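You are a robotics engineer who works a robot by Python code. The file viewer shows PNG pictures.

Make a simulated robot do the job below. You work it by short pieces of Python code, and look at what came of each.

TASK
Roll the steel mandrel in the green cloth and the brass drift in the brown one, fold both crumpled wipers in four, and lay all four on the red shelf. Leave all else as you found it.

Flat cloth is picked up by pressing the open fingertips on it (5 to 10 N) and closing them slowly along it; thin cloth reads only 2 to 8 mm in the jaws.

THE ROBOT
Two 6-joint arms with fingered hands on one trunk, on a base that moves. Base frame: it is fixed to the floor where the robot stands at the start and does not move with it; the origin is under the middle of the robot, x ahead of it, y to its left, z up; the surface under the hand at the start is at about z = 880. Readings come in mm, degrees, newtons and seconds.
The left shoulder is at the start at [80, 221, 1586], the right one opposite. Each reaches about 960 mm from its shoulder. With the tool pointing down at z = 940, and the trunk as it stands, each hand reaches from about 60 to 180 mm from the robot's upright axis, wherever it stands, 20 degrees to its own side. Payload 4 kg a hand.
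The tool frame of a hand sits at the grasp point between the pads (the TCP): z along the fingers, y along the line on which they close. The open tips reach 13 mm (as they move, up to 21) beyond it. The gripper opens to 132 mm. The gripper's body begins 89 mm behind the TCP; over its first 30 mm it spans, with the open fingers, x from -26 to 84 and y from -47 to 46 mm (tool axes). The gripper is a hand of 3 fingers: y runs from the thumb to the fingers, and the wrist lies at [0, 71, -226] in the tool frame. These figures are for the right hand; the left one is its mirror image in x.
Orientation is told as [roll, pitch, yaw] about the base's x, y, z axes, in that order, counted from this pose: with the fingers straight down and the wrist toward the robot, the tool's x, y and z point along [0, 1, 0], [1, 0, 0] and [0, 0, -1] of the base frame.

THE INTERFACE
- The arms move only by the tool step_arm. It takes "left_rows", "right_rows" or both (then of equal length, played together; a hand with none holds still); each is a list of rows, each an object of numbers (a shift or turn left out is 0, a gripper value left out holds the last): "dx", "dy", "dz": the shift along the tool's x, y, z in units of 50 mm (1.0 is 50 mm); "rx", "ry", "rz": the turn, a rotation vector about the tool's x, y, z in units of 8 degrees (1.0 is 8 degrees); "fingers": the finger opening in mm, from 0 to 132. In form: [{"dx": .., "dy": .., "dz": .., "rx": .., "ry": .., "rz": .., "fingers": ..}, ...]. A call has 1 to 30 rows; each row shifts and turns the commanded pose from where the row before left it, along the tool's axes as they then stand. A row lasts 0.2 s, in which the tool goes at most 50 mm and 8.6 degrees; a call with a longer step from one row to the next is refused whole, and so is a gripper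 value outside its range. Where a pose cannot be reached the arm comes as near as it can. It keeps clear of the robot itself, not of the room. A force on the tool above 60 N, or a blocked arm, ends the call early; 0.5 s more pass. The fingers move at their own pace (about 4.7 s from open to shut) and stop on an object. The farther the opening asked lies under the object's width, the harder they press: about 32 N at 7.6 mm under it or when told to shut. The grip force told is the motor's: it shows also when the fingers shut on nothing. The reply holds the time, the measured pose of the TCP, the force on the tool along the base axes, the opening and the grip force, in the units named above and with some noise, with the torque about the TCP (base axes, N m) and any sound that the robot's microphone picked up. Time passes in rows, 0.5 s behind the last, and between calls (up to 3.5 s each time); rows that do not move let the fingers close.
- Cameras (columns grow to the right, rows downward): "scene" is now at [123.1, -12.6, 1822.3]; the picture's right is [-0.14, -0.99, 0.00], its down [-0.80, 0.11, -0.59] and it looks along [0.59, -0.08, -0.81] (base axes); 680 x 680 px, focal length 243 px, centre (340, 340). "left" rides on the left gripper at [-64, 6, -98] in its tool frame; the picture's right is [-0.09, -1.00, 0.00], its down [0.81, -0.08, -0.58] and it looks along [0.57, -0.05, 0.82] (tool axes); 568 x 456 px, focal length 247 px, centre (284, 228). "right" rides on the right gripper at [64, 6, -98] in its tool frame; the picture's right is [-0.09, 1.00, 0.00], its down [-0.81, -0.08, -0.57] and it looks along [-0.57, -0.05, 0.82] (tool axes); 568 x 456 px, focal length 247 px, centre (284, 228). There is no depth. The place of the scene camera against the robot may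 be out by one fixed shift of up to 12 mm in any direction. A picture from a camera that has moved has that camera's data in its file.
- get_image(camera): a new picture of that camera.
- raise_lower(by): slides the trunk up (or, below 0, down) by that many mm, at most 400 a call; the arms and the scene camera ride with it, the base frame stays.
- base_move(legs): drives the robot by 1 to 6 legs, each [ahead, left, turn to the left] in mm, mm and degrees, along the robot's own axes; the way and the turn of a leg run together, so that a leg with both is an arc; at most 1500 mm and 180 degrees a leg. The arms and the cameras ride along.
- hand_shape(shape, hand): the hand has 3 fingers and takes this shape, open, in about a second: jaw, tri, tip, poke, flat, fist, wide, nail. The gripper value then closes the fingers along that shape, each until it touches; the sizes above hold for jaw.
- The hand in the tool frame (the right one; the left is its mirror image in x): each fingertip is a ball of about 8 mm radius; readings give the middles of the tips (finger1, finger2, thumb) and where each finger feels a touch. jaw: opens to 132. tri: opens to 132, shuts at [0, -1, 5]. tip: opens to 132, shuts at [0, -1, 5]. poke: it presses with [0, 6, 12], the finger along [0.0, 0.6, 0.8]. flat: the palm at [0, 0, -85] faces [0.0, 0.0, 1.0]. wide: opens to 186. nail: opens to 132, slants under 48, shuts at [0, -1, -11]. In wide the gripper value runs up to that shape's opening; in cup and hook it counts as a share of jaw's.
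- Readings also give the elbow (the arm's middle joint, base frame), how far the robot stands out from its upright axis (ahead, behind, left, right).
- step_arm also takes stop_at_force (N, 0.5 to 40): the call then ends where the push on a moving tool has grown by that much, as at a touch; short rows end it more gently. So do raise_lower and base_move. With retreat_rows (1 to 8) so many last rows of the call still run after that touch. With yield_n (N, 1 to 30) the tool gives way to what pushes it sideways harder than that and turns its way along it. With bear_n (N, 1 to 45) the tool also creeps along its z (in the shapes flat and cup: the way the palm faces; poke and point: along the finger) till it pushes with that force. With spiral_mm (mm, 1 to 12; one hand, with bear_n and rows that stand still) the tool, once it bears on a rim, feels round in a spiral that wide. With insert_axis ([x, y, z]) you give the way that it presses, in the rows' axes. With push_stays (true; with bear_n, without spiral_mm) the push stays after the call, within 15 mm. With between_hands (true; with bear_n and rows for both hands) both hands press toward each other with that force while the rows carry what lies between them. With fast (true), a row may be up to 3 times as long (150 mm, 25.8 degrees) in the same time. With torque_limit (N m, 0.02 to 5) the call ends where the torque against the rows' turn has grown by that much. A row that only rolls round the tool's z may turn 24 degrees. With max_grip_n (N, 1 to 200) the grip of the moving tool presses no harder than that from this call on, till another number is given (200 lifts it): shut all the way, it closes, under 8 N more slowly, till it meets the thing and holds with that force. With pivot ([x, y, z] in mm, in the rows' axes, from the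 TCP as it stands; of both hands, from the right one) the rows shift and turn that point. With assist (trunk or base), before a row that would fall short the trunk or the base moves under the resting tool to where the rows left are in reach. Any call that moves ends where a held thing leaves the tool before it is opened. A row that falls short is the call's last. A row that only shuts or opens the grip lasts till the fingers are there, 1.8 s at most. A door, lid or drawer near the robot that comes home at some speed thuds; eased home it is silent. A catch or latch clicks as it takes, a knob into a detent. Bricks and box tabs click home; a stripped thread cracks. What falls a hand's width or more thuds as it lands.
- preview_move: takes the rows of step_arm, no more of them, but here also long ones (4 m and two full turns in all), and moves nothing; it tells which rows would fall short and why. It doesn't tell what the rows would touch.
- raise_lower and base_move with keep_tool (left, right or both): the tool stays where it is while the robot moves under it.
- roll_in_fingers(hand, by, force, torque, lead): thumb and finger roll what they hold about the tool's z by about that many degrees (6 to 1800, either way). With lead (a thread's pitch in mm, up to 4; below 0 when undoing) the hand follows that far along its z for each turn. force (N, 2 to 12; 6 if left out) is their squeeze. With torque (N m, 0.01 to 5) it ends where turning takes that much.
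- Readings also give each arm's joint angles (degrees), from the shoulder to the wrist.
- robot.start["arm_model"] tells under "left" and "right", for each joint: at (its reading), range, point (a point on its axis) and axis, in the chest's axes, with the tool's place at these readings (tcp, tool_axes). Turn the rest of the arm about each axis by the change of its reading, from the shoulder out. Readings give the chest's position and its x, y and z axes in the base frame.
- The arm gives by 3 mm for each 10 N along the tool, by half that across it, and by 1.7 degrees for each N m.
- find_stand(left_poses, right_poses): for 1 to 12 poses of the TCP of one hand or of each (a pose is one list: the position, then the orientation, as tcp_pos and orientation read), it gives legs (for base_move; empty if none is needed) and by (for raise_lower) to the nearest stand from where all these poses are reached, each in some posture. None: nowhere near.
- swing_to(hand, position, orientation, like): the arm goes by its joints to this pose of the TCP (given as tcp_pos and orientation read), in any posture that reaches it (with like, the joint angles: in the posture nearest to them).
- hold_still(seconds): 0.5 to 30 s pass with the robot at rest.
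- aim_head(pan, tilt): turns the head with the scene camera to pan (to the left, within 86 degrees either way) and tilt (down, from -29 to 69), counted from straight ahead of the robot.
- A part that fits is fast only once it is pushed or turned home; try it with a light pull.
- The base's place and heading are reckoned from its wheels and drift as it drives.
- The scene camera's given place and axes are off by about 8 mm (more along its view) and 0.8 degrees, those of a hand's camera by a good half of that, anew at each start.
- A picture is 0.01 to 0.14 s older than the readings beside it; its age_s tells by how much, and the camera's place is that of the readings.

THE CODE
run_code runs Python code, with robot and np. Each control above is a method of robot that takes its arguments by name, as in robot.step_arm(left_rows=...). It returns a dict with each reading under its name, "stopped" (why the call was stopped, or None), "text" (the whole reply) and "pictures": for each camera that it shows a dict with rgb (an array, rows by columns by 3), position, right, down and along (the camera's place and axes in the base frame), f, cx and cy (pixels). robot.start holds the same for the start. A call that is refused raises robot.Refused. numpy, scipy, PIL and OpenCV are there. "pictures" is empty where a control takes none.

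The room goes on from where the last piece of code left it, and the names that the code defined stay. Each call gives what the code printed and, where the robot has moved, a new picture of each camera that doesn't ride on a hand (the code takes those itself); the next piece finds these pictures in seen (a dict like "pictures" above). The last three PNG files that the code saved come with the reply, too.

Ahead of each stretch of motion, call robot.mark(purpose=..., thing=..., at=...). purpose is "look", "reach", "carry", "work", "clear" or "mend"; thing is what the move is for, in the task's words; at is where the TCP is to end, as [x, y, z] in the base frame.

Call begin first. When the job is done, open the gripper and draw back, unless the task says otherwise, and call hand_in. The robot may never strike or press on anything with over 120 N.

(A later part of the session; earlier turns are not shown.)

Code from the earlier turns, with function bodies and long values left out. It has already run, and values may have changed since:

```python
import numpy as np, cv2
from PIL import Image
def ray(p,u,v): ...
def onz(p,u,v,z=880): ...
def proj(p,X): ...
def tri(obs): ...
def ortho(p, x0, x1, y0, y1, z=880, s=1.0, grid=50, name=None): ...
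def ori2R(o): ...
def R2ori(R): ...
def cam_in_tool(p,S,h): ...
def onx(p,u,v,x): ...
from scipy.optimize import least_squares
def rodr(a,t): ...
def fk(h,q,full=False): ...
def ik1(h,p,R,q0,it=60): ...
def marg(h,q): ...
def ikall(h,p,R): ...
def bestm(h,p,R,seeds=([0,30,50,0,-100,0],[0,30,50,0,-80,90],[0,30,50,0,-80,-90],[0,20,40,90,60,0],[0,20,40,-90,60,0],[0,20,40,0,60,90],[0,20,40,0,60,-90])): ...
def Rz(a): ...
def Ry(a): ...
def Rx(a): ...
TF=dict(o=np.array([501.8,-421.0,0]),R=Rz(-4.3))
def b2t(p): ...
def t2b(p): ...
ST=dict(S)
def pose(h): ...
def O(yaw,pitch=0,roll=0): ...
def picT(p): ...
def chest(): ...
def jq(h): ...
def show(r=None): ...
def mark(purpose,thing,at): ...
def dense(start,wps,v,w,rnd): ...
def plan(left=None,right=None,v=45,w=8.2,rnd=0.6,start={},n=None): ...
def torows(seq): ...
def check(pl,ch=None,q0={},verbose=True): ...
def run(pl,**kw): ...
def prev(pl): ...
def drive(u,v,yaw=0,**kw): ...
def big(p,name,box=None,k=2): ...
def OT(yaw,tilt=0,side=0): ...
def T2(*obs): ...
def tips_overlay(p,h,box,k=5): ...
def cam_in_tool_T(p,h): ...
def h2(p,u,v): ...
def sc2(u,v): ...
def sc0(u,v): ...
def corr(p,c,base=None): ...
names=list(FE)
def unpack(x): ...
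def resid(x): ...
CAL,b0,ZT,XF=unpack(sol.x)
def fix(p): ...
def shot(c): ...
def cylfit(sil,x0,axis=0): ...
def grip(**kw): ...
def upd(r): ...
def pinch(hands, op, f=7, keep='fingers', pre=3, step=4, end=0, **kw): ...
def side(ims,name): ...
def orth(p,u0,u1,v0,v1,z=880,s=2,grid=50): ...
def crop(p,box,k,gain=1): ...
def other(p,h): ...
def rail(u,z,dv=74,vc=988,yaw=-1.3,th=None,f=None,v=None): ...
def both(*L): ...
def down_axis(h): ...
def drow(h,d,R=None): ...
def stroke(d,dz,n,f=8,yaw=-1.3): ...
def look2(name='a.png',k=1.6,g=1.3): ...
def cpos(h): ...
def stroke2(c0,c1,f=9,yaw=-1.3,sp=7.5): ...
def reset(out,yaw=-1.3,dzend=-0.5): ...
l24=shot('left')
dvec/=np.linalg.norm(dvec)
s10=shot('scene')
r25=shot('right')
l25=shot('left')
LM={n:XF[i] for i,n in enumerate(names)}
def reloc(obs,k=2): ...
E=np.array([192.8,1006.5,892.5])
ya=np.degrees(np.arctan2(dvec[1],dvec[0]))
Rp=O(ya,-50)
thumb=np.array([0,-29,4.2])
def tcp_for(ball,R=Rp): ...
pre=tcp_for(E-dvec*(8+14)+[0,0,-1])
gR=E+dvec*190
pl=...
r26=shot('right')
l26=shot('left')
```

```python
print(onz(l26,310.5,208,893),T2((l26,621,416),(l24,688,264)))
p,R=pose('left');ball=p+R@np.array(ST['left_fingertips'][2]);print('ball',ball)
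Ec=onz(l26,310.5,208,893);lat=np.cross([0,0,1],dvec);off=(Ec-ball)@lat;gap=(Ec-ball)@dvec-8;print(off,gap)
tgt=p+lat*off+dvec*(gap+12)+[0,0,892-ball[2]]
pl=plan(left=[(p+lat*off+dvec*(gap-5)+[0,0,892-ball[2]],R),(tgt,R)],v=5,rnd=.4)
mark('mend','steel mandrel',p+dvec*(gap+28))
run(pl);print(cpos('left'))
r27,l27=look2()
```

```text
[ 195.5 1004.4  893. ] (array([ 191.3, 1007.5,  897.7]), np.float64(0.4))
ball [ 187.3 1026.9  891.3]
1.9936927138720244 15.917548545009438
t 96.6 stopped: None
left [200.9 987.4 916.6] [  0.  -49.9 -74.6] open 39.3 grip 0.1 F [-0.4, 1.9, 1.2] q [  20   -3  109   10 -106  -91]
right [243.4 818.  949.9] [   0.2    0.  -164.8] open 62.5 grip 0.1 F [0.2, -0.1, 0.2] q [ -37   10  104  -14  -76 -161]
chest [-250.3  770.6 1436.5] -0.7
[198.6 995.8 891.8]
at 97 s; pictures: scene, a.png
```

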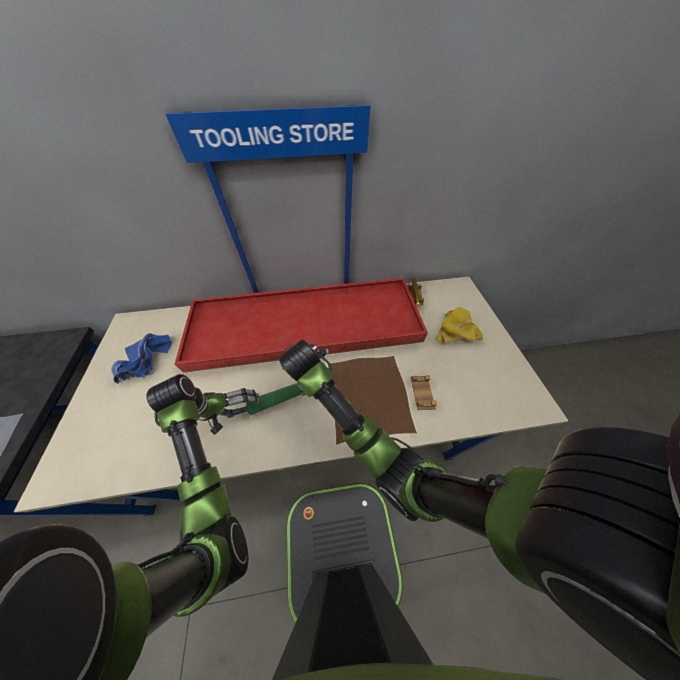

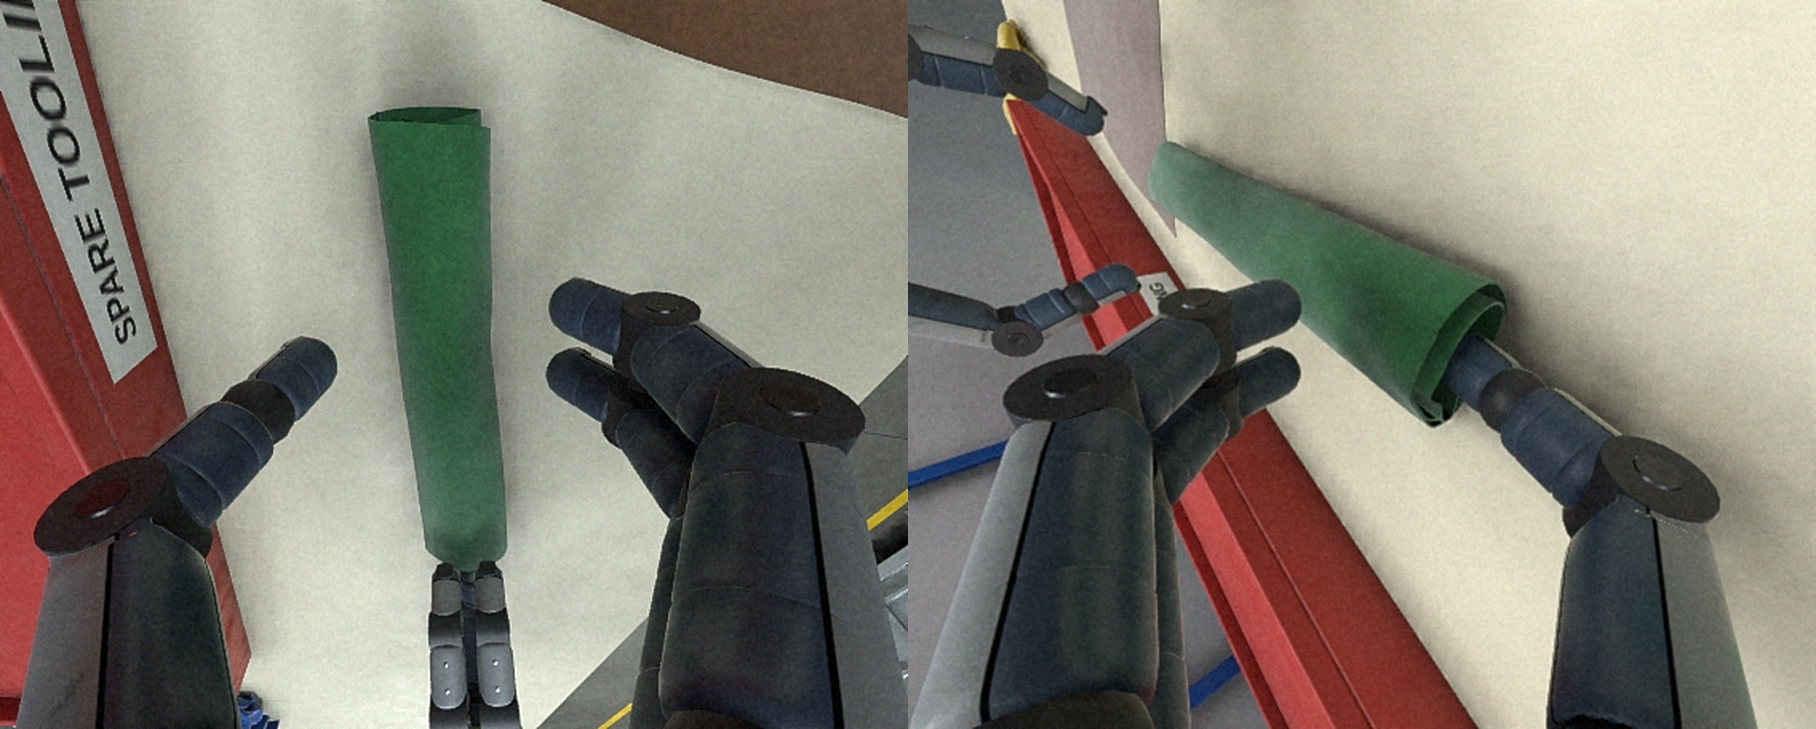

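```python
p,R=pose('left')
run(plan(left=[(p+dvec*20,R)],v=5,rnd=.4));Em=cpos('left');print(Em)
r28,l28=look2()
if Em is None: Em=np.array([198.6,995.8,891.8])+dvec*20
gL=Em+dvec*25;gR=Em+dvec*163
p,R=pose('left')
pl=plan(left=[(p-dvec*42,R,None,12),(p-dvec*40+[0,0,45],O(ya-15,-38),50),([gL[0],gL[1]+8,955],OT(ya-90,0),64)],v=30)
check(pl)
mark('mend','green cloth',gL)
run(pl)
r29=shot('right');l29=shot('left');big(r29,'b.png');big(l29,'c.png')
```

```text
t 98.5 stopped: None
left [206.1 968.1 917.1] [  0.  -49.9 -74.6] open 39.3 grip 0.0 F [-0.5, 0.9, 0.6] q [  17   -3  109   10 -106  -88]
right [243.4 818.  949.9] [   0.2    0.  -164.8] open 62.5 grip 0.1 F [0.3, 0.0, 0.0] q [ -37   10  104  -14  -76 -161]
chest [-250.1  770.5 1436.5] -0.7
[204.  974.8 892.9]
left rows 19 err 0.0 margin 1.6 jump 5 qend [  -8   -7  122  -16  -79 -158] wrist [ 142.  940. 1176.]
t 103.1 stopped: None
left [210.5 957.8 954.6] [  -0.1    0.  -164.7] open 63.3 grip 0.1 F [-0.2, -0.5, 0.3] q [  -9   -7  124  -16  -80 -158]
right [243.8 817.3 949.7] [   0.2    0.  -164.8] open 62.5 grip 0.0 F [-0.5, -0.6, -0.5] q [ -36   10  104  -14  -76 -161]
chest [-250.3  769.9 1436.5] -0.7
at 103 s; pictures: scene, a.png, b.png, c.png
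```

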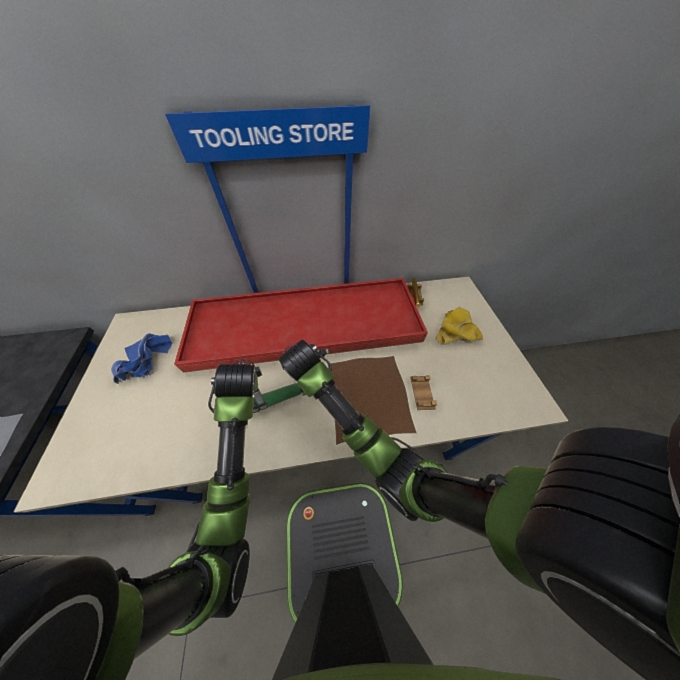

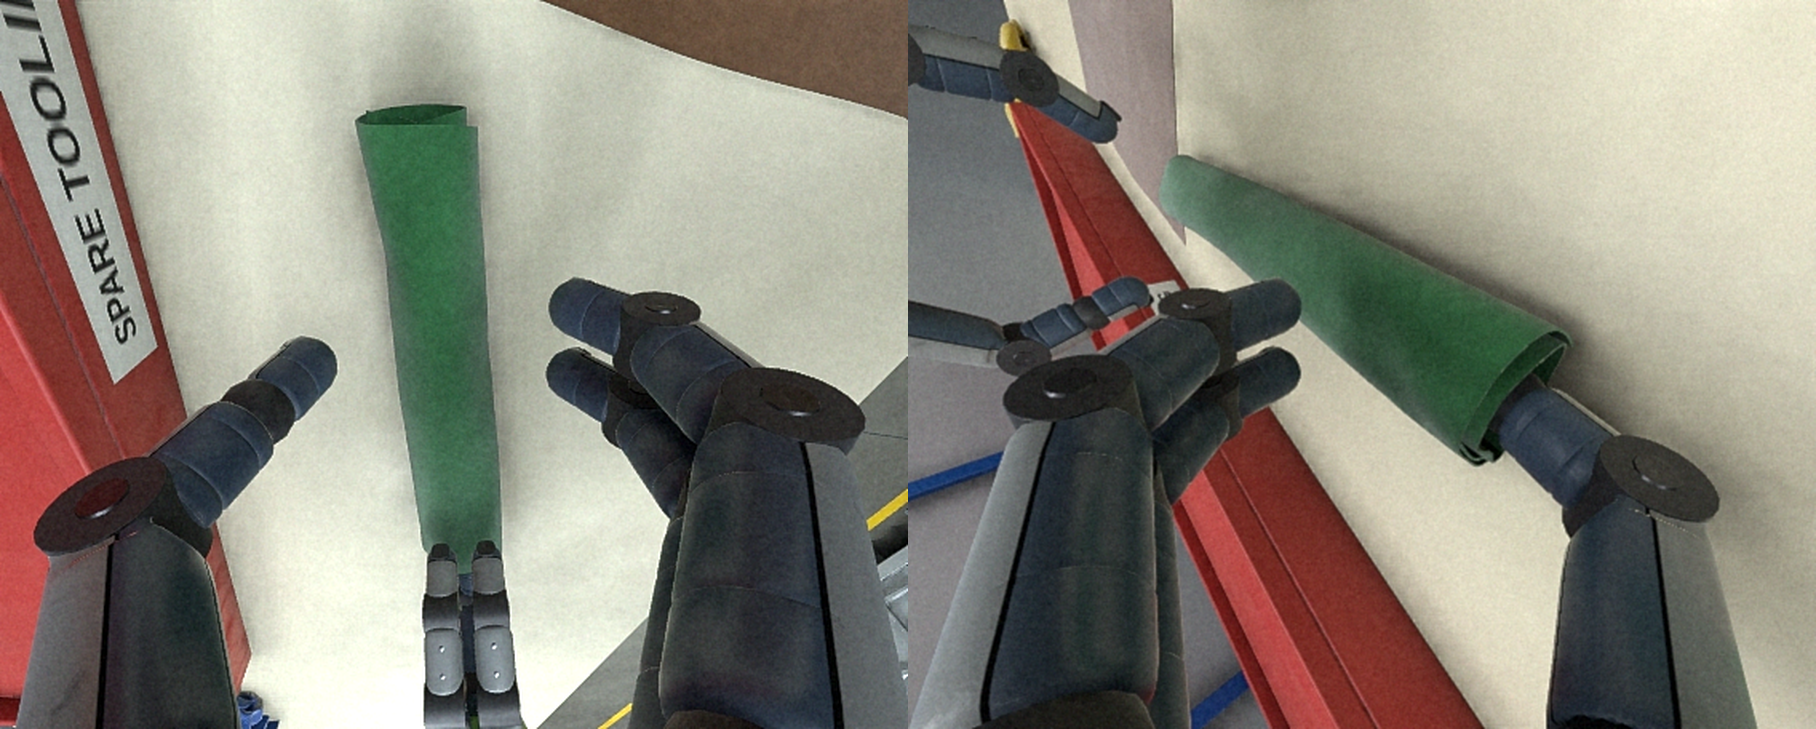

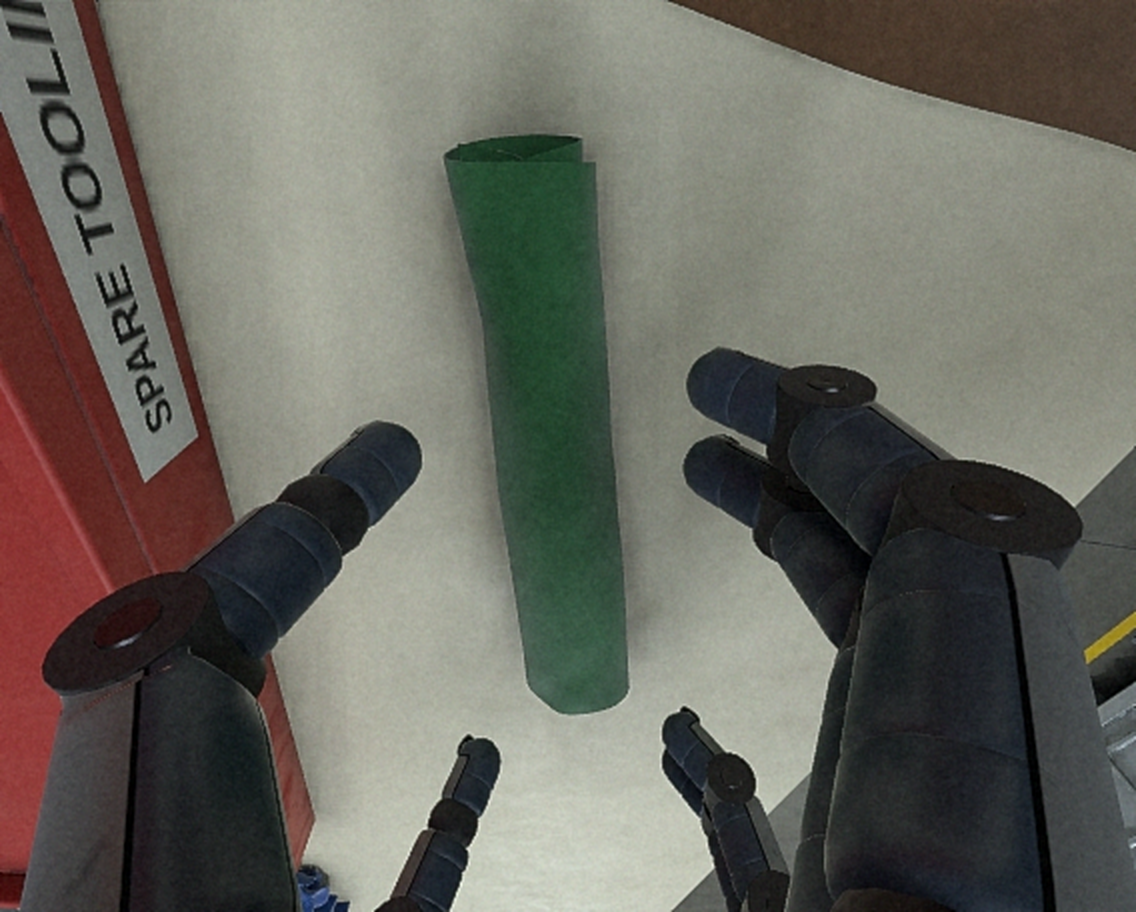

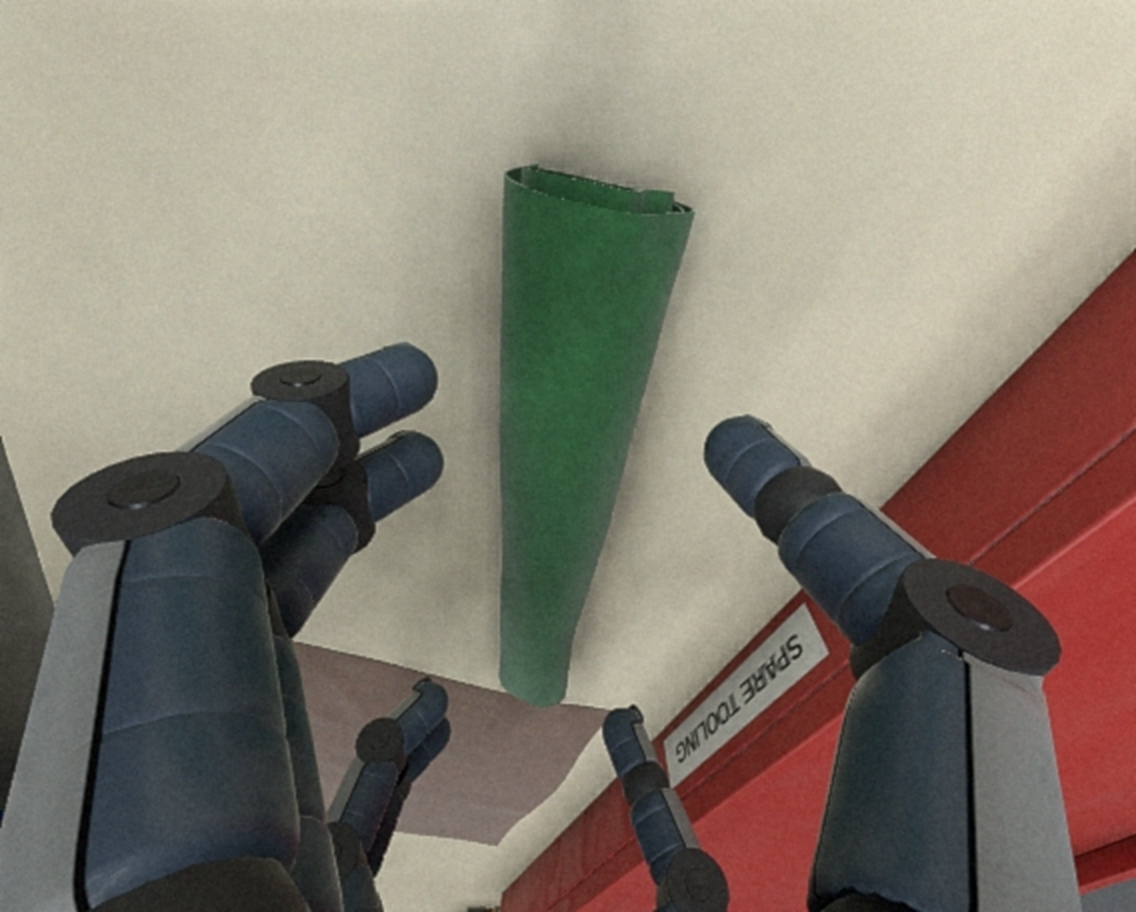

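```python
pts=[onz(r29,(a+b)/4,v/2,894) for a,b,v in[(462,598,230),(480,604,310),(492,611,420),(510,622,560)]]+[onz(l29,(a+b)/4,v/2,894) for a,b,v in[(502,672,280),(501,645,390),(501,615,510)]]
pts=np.array(pts);print(pts)
k=np.polyfit(pts[:,1],pts[:,0],1);yr=np.degrees(np.arctan(-k[0]));print(k,yr)
dv=np.array([-k[0],-1,0]);dv/=np.linalg.norm(dv)
vm=974.8+dv[1]*94;cen=np.array([np.polyval(k,vm),vm,893.0]);print(cen)
def pair(c,yaw,d=69,f=None,v=None,tilt=0):
    out={}
    for h,s in(('left',1),('right',-1)):
        w=[np.array(c,float)+Rz(yaw)@np.array([0,s*d,0]),Rz(yaw)@OT(180,tilt),f]
        if v: w.append(v)
        out[h]=tuple(w)
    return out
pl1=plan(**both(pair(cen+[0,0,30],yr),pair(cen,yr,f=60,v=18)),v=25);q=check(pl1)
st={h:pl1[h][-1][:2] for h in pl1}
pl2=plan(**both(pair(cen+[0,0,25],yr,v=14),pair(cen+[40,-15,80],yr*.8),pair([470,765,974],1),pair([510,755,958],0),pair([517,755,943],0,v=12)),v=32,start=st);check(pl2,q0=q)
big_rows={h+'_rows':torows([pl1[h][0],pl1[h][-1]]+pl2[h][1:]) for h in pl1}
print(robot.preview_move(**big_rows)['text'][:600])
```

```text
[[257.7 783.2 894. ]
 [251.3 804.5 894. ]
 [242.6 841.7 894. ]
 [226.1 908.3 894. ]
 [205.1 978.8 894. ]
 [214.7 942.2 894. ]
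 [228.9 888.4 894. ]]
[ -0.3 466.4] 14.921184307974551
[230.8 884.  893. ]
left rows 7 err 0.0 margin 14.3 jump 3 qend [ -10   -8  114  -17  -69 -154] wrist [ 145.  932. 1114.]
right rows 7 err 0.0 margin 11.3 jump 3 qend [ -36    9   94  -14  -66 -158] wrist [ 180.  799. 1114.]
arm gap 138
left rows 18 err 0.0 margin 9.9 jump 10 qend [ -14   47   42  -12  -50 -160] wrist [ 446.  824. 1164.]
right rows 18 err 0.0 margin 6.4 jump 9 qend [ -13   47   42  -10  -50 -164] wrist [ 446.  686. 1164.]
arm gap 135
every row is in reach
left fingertips at the last pose, as now bent (base frame): [[1040.0, 380.0, 938.0], [1039.0, 356.0, 939.0], [1120.0, 362.0, 940.0]]
right fingertips at the last pose, as now bent (base frame): [[1029.0, 219.0, 937.0], [1031.0, 243.0, 937.0], [1110.0, 225.0, 938.0]]
at 103 s; pictures: scene
```

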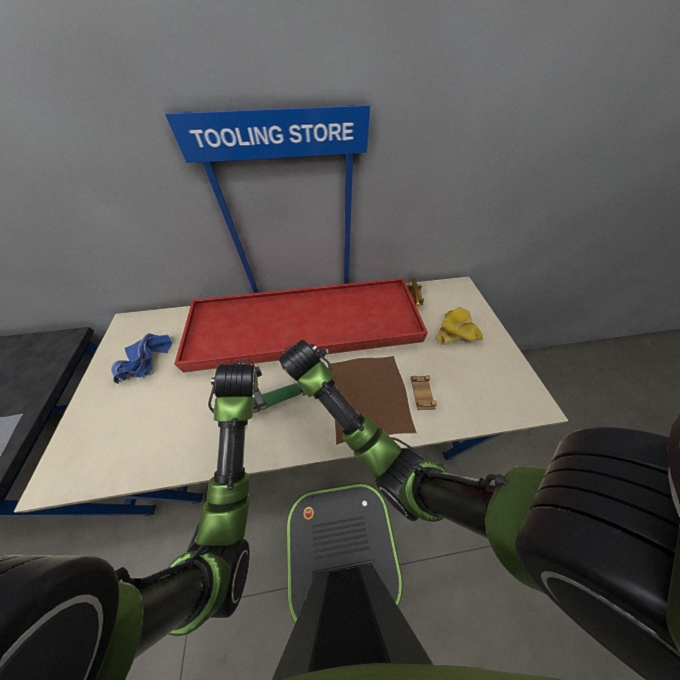

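```python
def plan_rigid(c0,R0_,wps,v=32,w=6,rnd=.7):
    seq=plan(left=wps,v=v,w=w,rnd=rnd,start={'left':(np.array(c0,float),R0_,0)})['left'];out={}
    for h in('left','right'):
        p,R=pose(h);pl_=R0_.T@(p-c0);Rl=R0_.T@R
        out[h]=[(c+Q@pl_,Q@Rl,None) for c,Q,_ in seq]
    return out
mark('mend','green cloth',cen)
run(pl1)
r=grip(left=10,right=10);print(ST.get('left_touch'),ST.get('right_touch'),ST['left_fingertips'],ST['right_fingertips'])
r30,l30=look2()
```

```text
t 105.2 stopped: None
left [213.3 950.4 894.4] [   0.3   -0.1 -165.1] open 60.1 grip 0.1 F [-1.2, -0.5, 5.1] q [  -9   -9  115  -17  -70 -154]
right [248.5 817.3 894.2] [  -0.2   -0.1 -164.8] open 61.1 grip 0.1 F [0.2, -1.0, 3.6] q [ -36    9   96  -14  -67 -159]
chest [-251.3  769.6 1436.6] -0.7
t 106.5 stopped: None
left [212.5 949.8 894.8] [   0.3   -0.1 -165.1] open 22.1 grip 32.0 F [-1.1, -0.3, 6.1] q [ -10   -9  115  -17  -70 -154]
right [248.1 817.4 894.7] [  -0.3   -0.1 -164.9] open 22.1 grip 31.7 F [-1.3, 0.1, 5.1] q [ -36    9   96  -14  -67 -159]
chest [-251.7  769.7 1436.5] -0.7
[[-13.1, 18.6, 13.8], [10.1, 18.4, 14.0], [0.0, -13.0, 2.1]] [[12.4, 19.1, 14.2], [-9.7, 19.5, 13.8], [0.1, -12.1, 0.8]] [[-12.2, 20.3, 5.7], [11.9, 20.1, 5.7], [-0.2, -21.0, 3.9]] [[11.8, 20.1, 5.3], [-12.1, 19.8, 5.4], [-0.4, -19.9, 3.5]]
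at 107 s; pictures: scene, a.png
```

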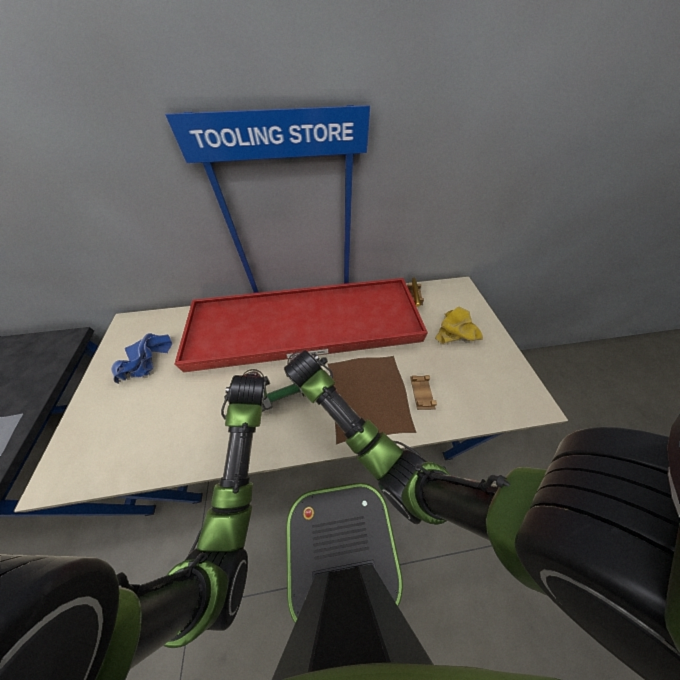

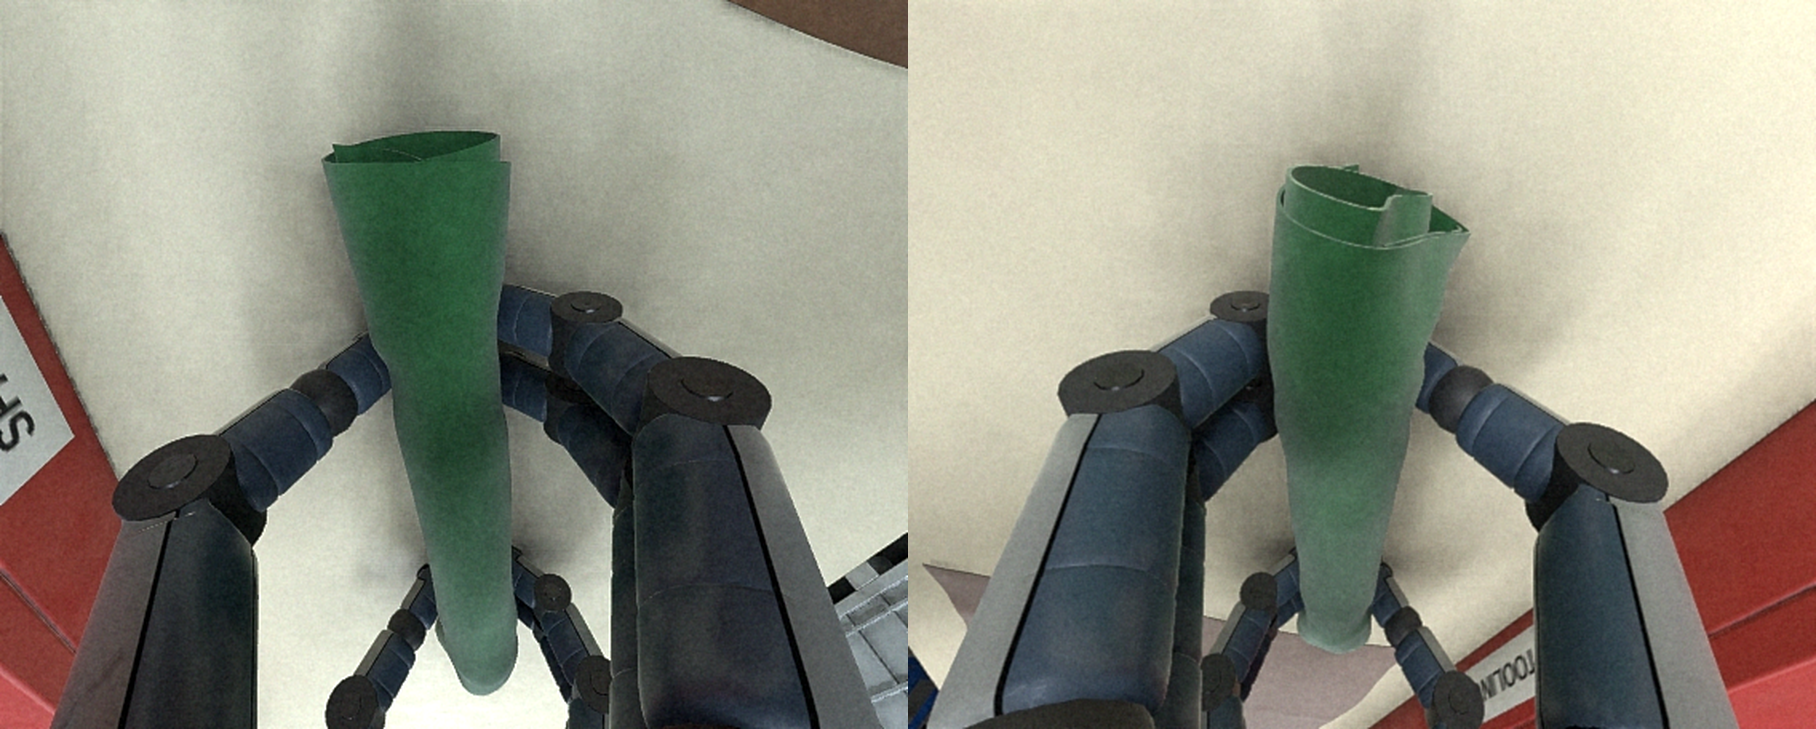

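```python
c0=(pose('left')[0]+pose('right')[0])/2
pl=plan_rigid(c0,Rz(yr),[(c0+[0,0,25],None,None,14),(c0+[40,-15,80],Rz(yr*.8)),([470,765,976],Rz(1)),([508,755,962],Rz(0)),([514,755,946],None,None,12)],v=32)
mark('carry','green cloth',[517,755,936])
r=run(pl);print(ST['left_torque'],ST['right_torque'])
if not r['stopped']:
    rows={h+'_rows':[drow(h,[0.5,0,-1.6])]*10 for h in('left','right')}
    show(robot.step_arm(**rows,stop_at_force=4));print(cpos('left'),cpos('right'))
r31,l31=look2()
```

```text
t 111.5 stopped: None
left [514.7 823.9 944.6] [   0.1    0.3 -179.8] open 6.2 grip 0.3 F [-1.0, 0.1, -2.8] q [ -14   44   50  -12  -54 -161]
right [514.7 686.6 944.8] [   0.1   -0.2 -179.8] open 22.4 grip 32.0 F [0.7, -0.5, -3.9] q [ -14   44   50  -10  -54 -164]
chest [-245.8  769.1 1436.4] -0.7
[0.13, -0.05, -0.01] [-0.02, 0.03, -0.05]
t 113.2 stopped: stopped in row 6 (left hand): the force on the tool changed by as much as was asked; the commanded pose now lies on the row's line, as far along as the tool got
left [515.8 824.4 940. ] [   0.2    0.2 -179.8] open 6.5 grip 0.7 F [-0.4, -0.2, -1.8] q [ -14   44   48  -12  -54 -161]
right [516.4 687.2 940.2] [   0.1   -0.3 -179.8] open 22.4 grip 32.0 F [-0.1, -1.6, -0.8] q [ -14   44   48  -10  -53 -164]
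chest [-246.1  769.  1436.3] -0.7
[502.8 814.5 925. ] [515.3 693.  939. ]
at 113 s; pictures: scene, a.png
```

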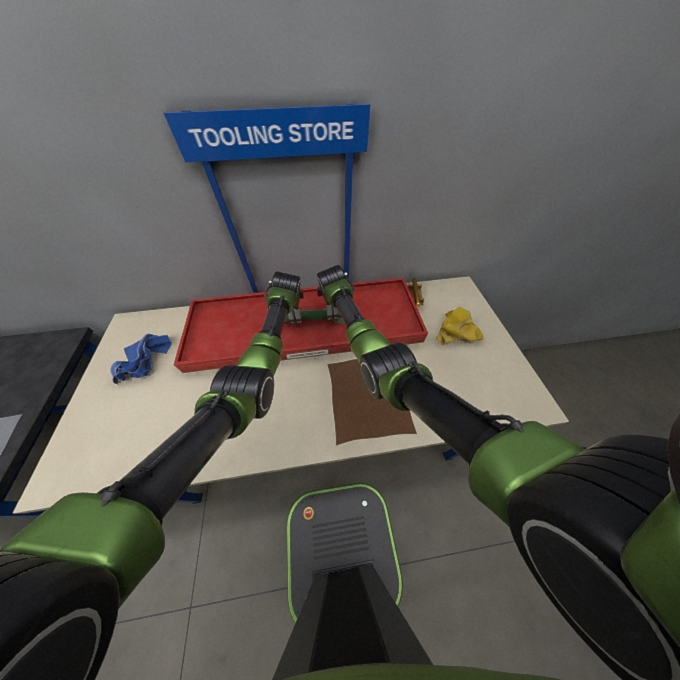

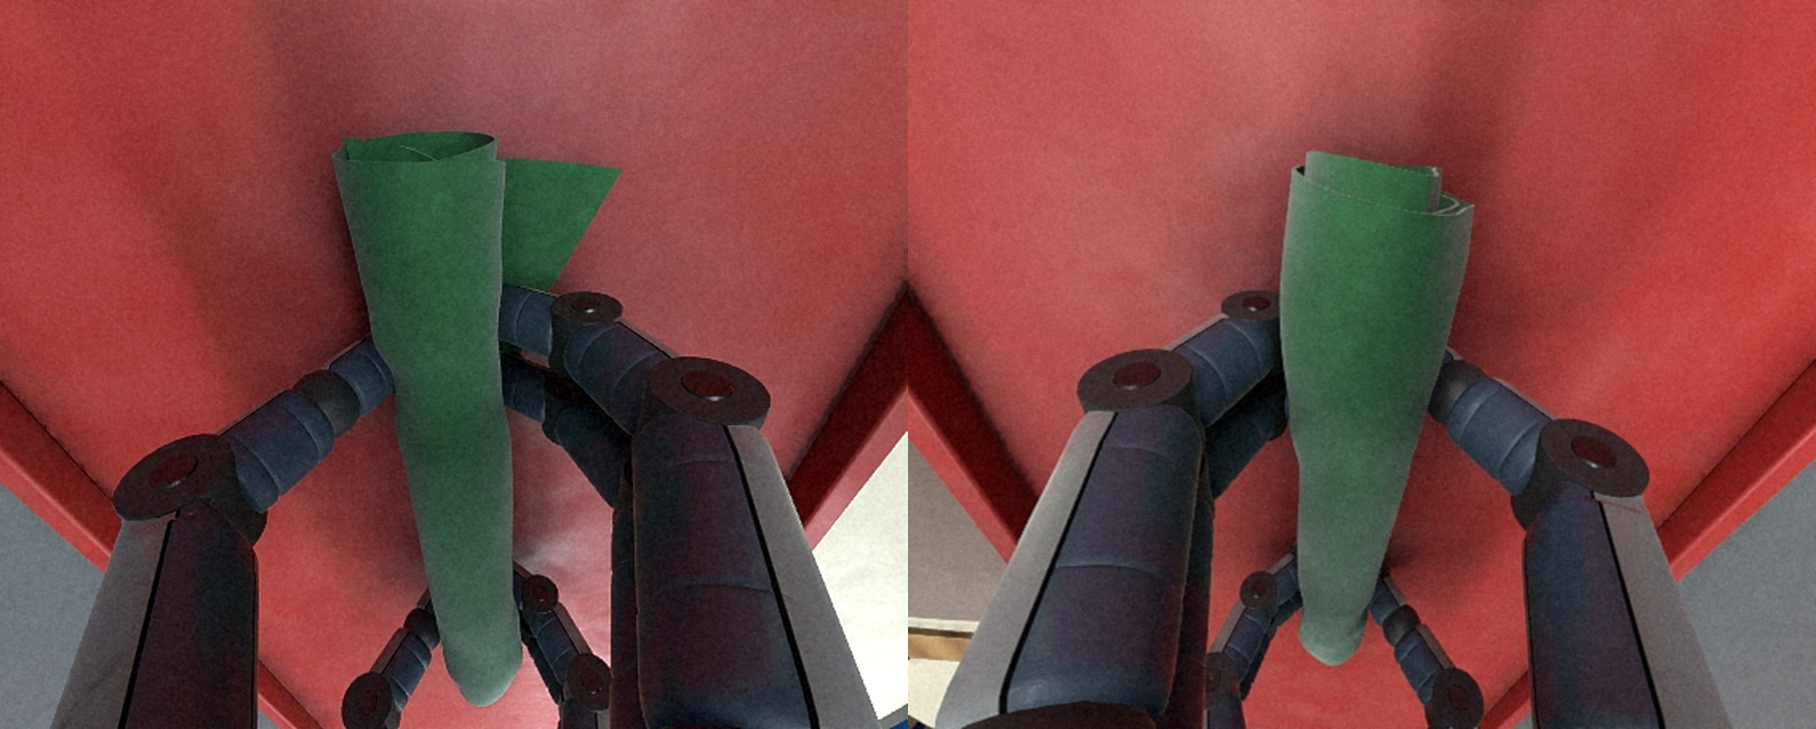

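```python
mark('clear','green cloth',[505,755,990])
up={'dz':-.012}
L=[dict(fingers=f,**(up if i<3 else {})) for i,f in enumerate([10,14,18,22,26,30,35,40,45,50,55])]
Rr=[dict(fingers=f,**(up if i<3 else {})) for i,f in enumerate([10,10,14,18,24,28,33,38,44,50,55])]
show(robot.step_arm(left_rows=L,right_rows=Rr))
r32,l32=look2()
```

```text
t 118.3 stopped: None
left [515.4 824.5 941.7] [   0.1   -0.3 -179.8] open 54.9 grip 0.0 F [-0.1, -0.6, 0.6] q [ -14   44   48  -12  -54 -161]
right [516.  686.5 941.1] [   0.1   -0.2 -179.7] open 53.6 grip 0.1 F [0.1, 0.2, 0.2] q [ -13   44   48  -10  -53 -164]
chest [-247.1  769.1 1436.5] -0.7
at 118 s; pictures: scene, a.png
```

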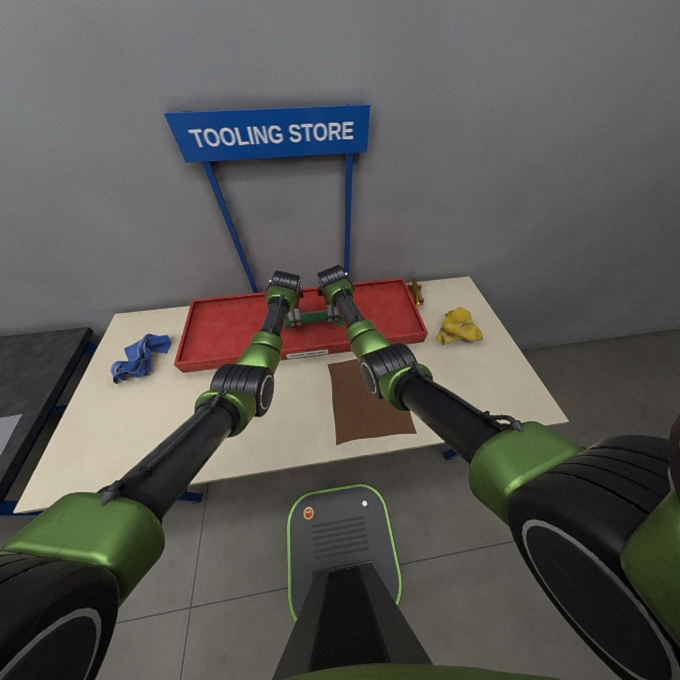

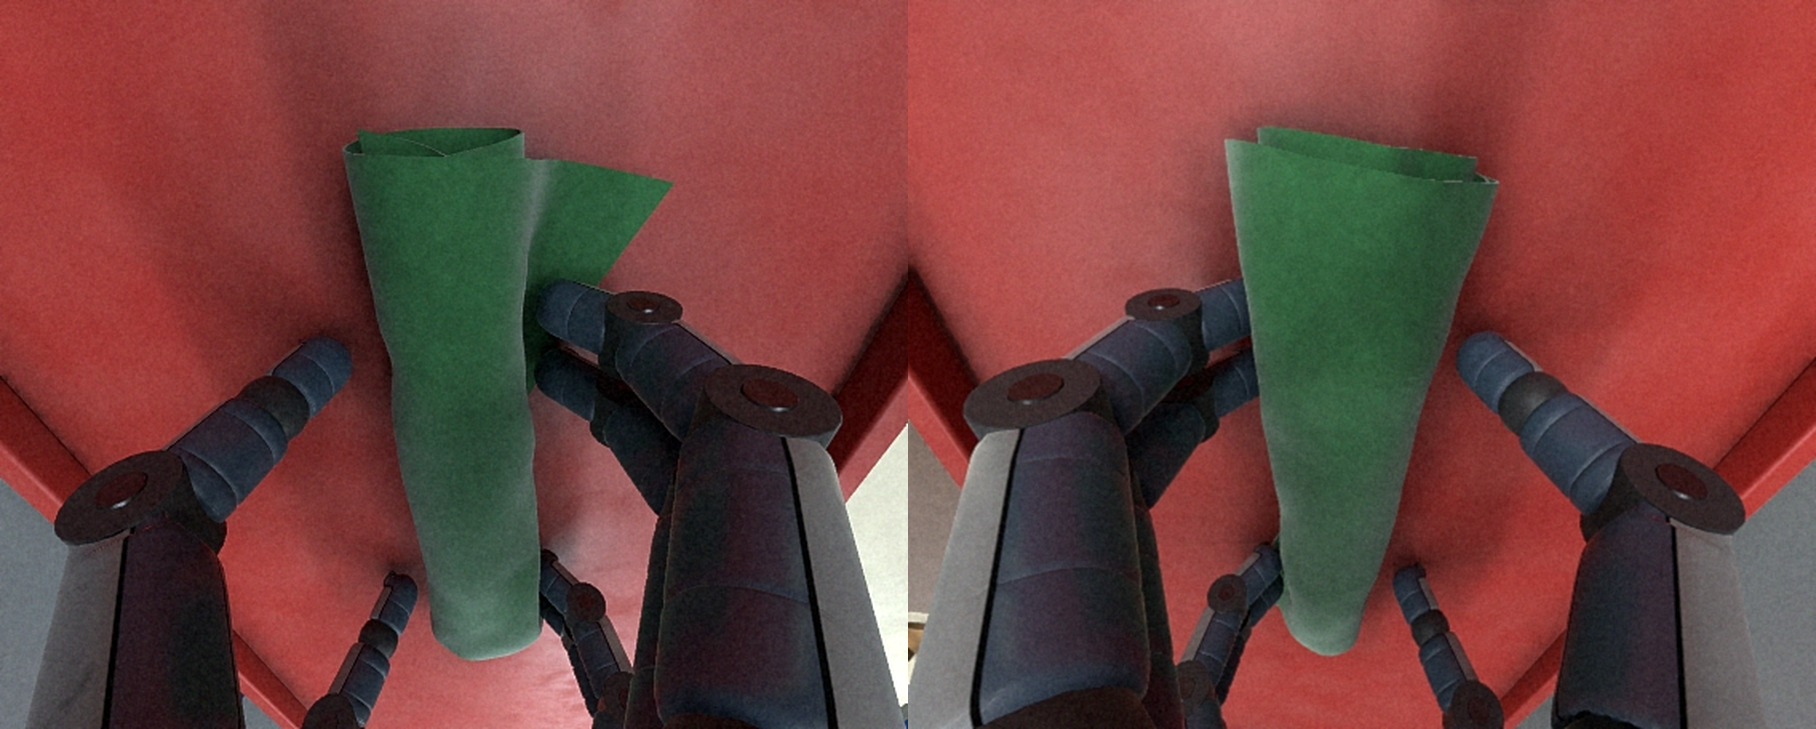

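```python
def cropg(p,box,k,gam=.55):
    a=(255*(p['rgb']/255.)**gam).astype(np.uint8);im=Image.fromarray(a).crop(box);return im.resize((int(im.width*k),int(im.height*k)),Image.LANCZOS)
side([cropg(l26,(265,150,345,255),9),cropg(l27,(305,165,385,275),9)],'a.png')
side([cropg(r30,(185,65,335,135),6),cropg(l30,(215,90,365,170),6)],'b.png')
side([orth(p,440,590,600,900,z=938,s=3) for p in(l32,r32)],'c.png')
```

```text
at 118 s; pictures: a.png, b.png, c.png
```

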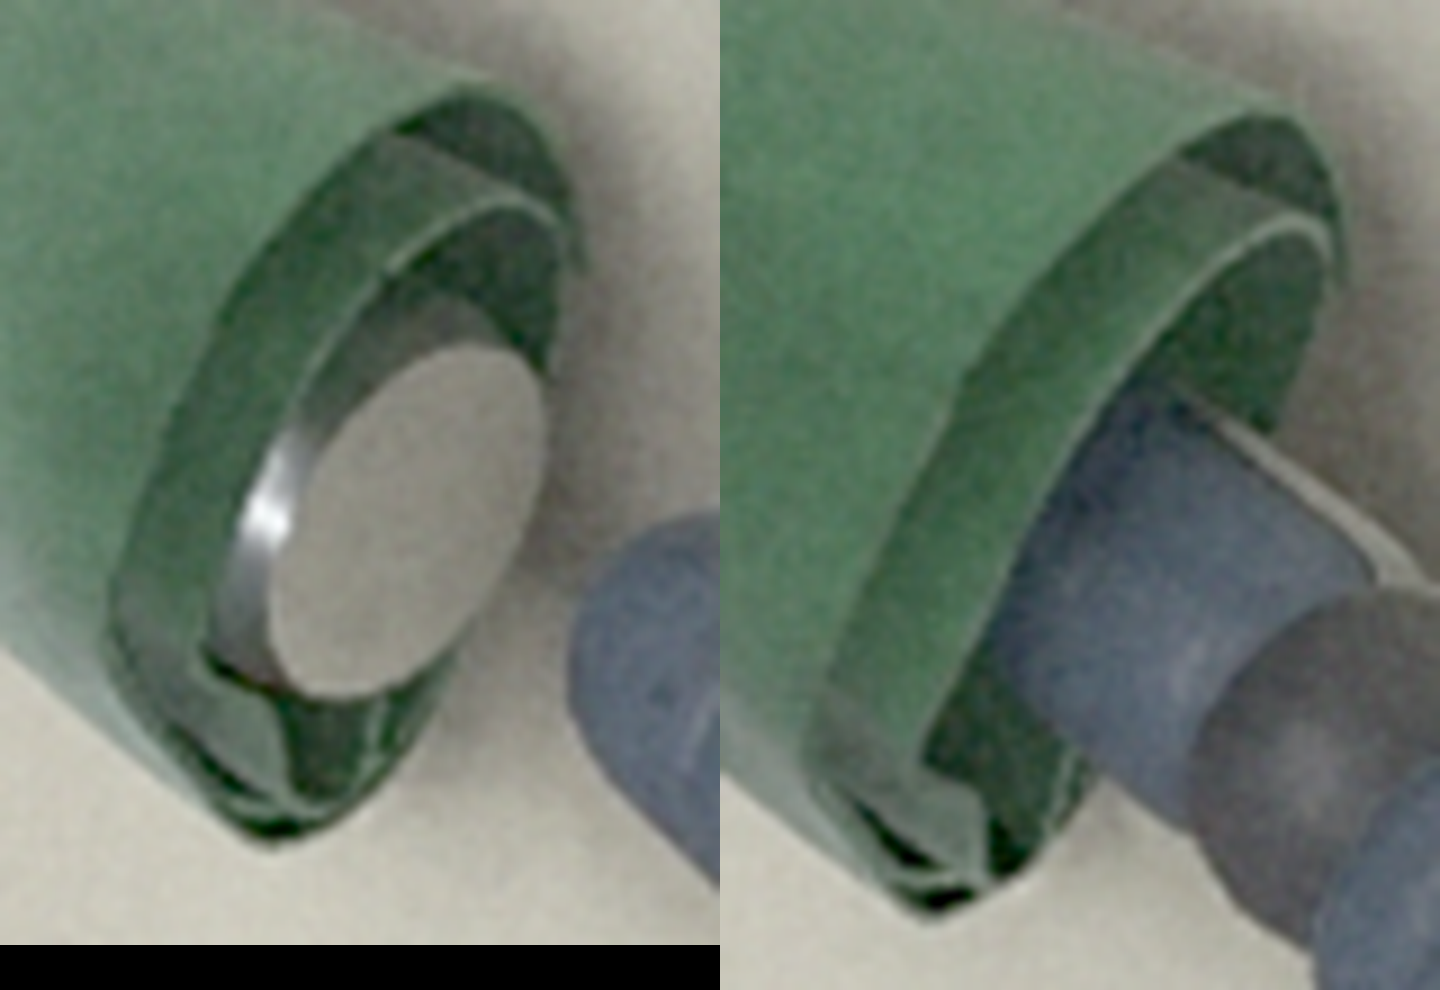

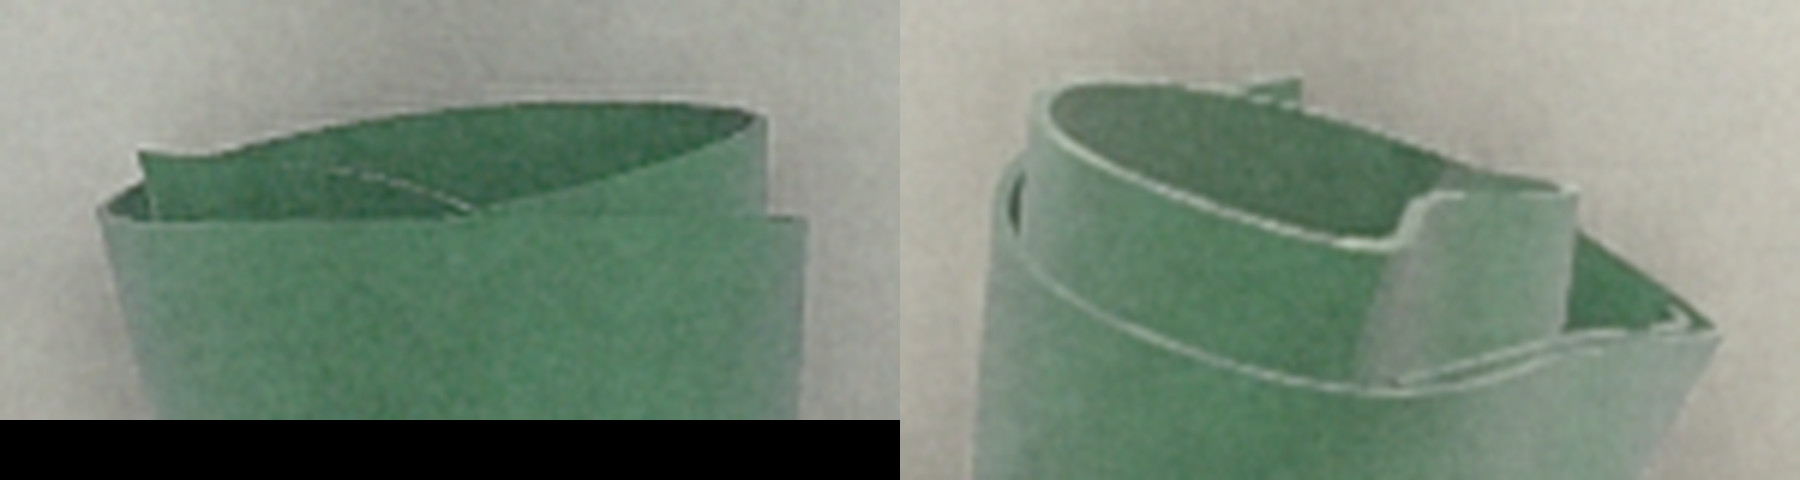

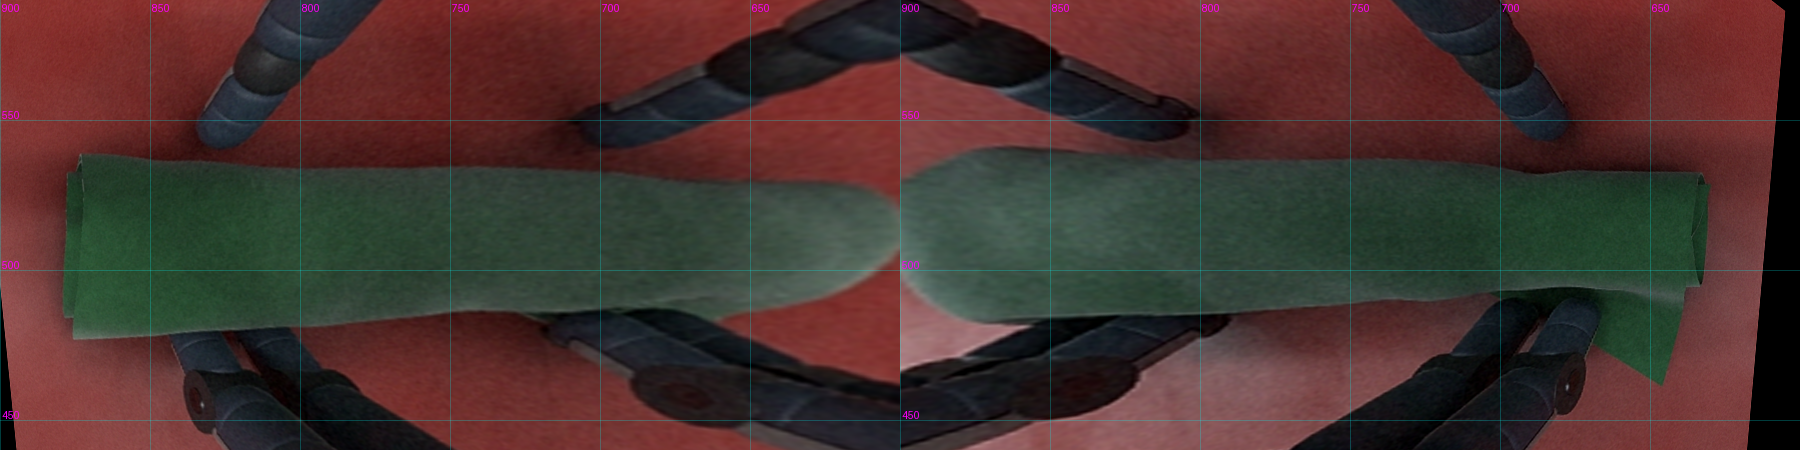

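```python
pl=plan(**both(pair([508,755,944],0,f=64,v=5),pair([505,755,1000],0,f=64,v=20)),v=20,rnd=.5)
run(pl)
r33=shot('right');l33=shot('left');big(r33,'a.png');big(l33,'b.png')
side([orth(p,440,590,600,900,z=938,s=3) for p in(l33,r33)],'c.png')
```

```text
t 120.3 stopped: None
left [504.6 824.3 999.6] [  0.1   0.1 179.7] open 63.4 grip 0.1 F [-0.7, -0.3, -0.2] q [ -15   42   62  -10  -65 -164]
right [ 504.6  686.2 1000. ] [ -0.2   0.1 179.7] open 63.2 grip 0.0 F [-0.5, -0.2, -1.0] q [ -14   42   62   -9  -65 -166]
chest [-247.3  769.  1436.5] -0.7
at 120 s; pictures: scene, a.png, b.png, c.png
```

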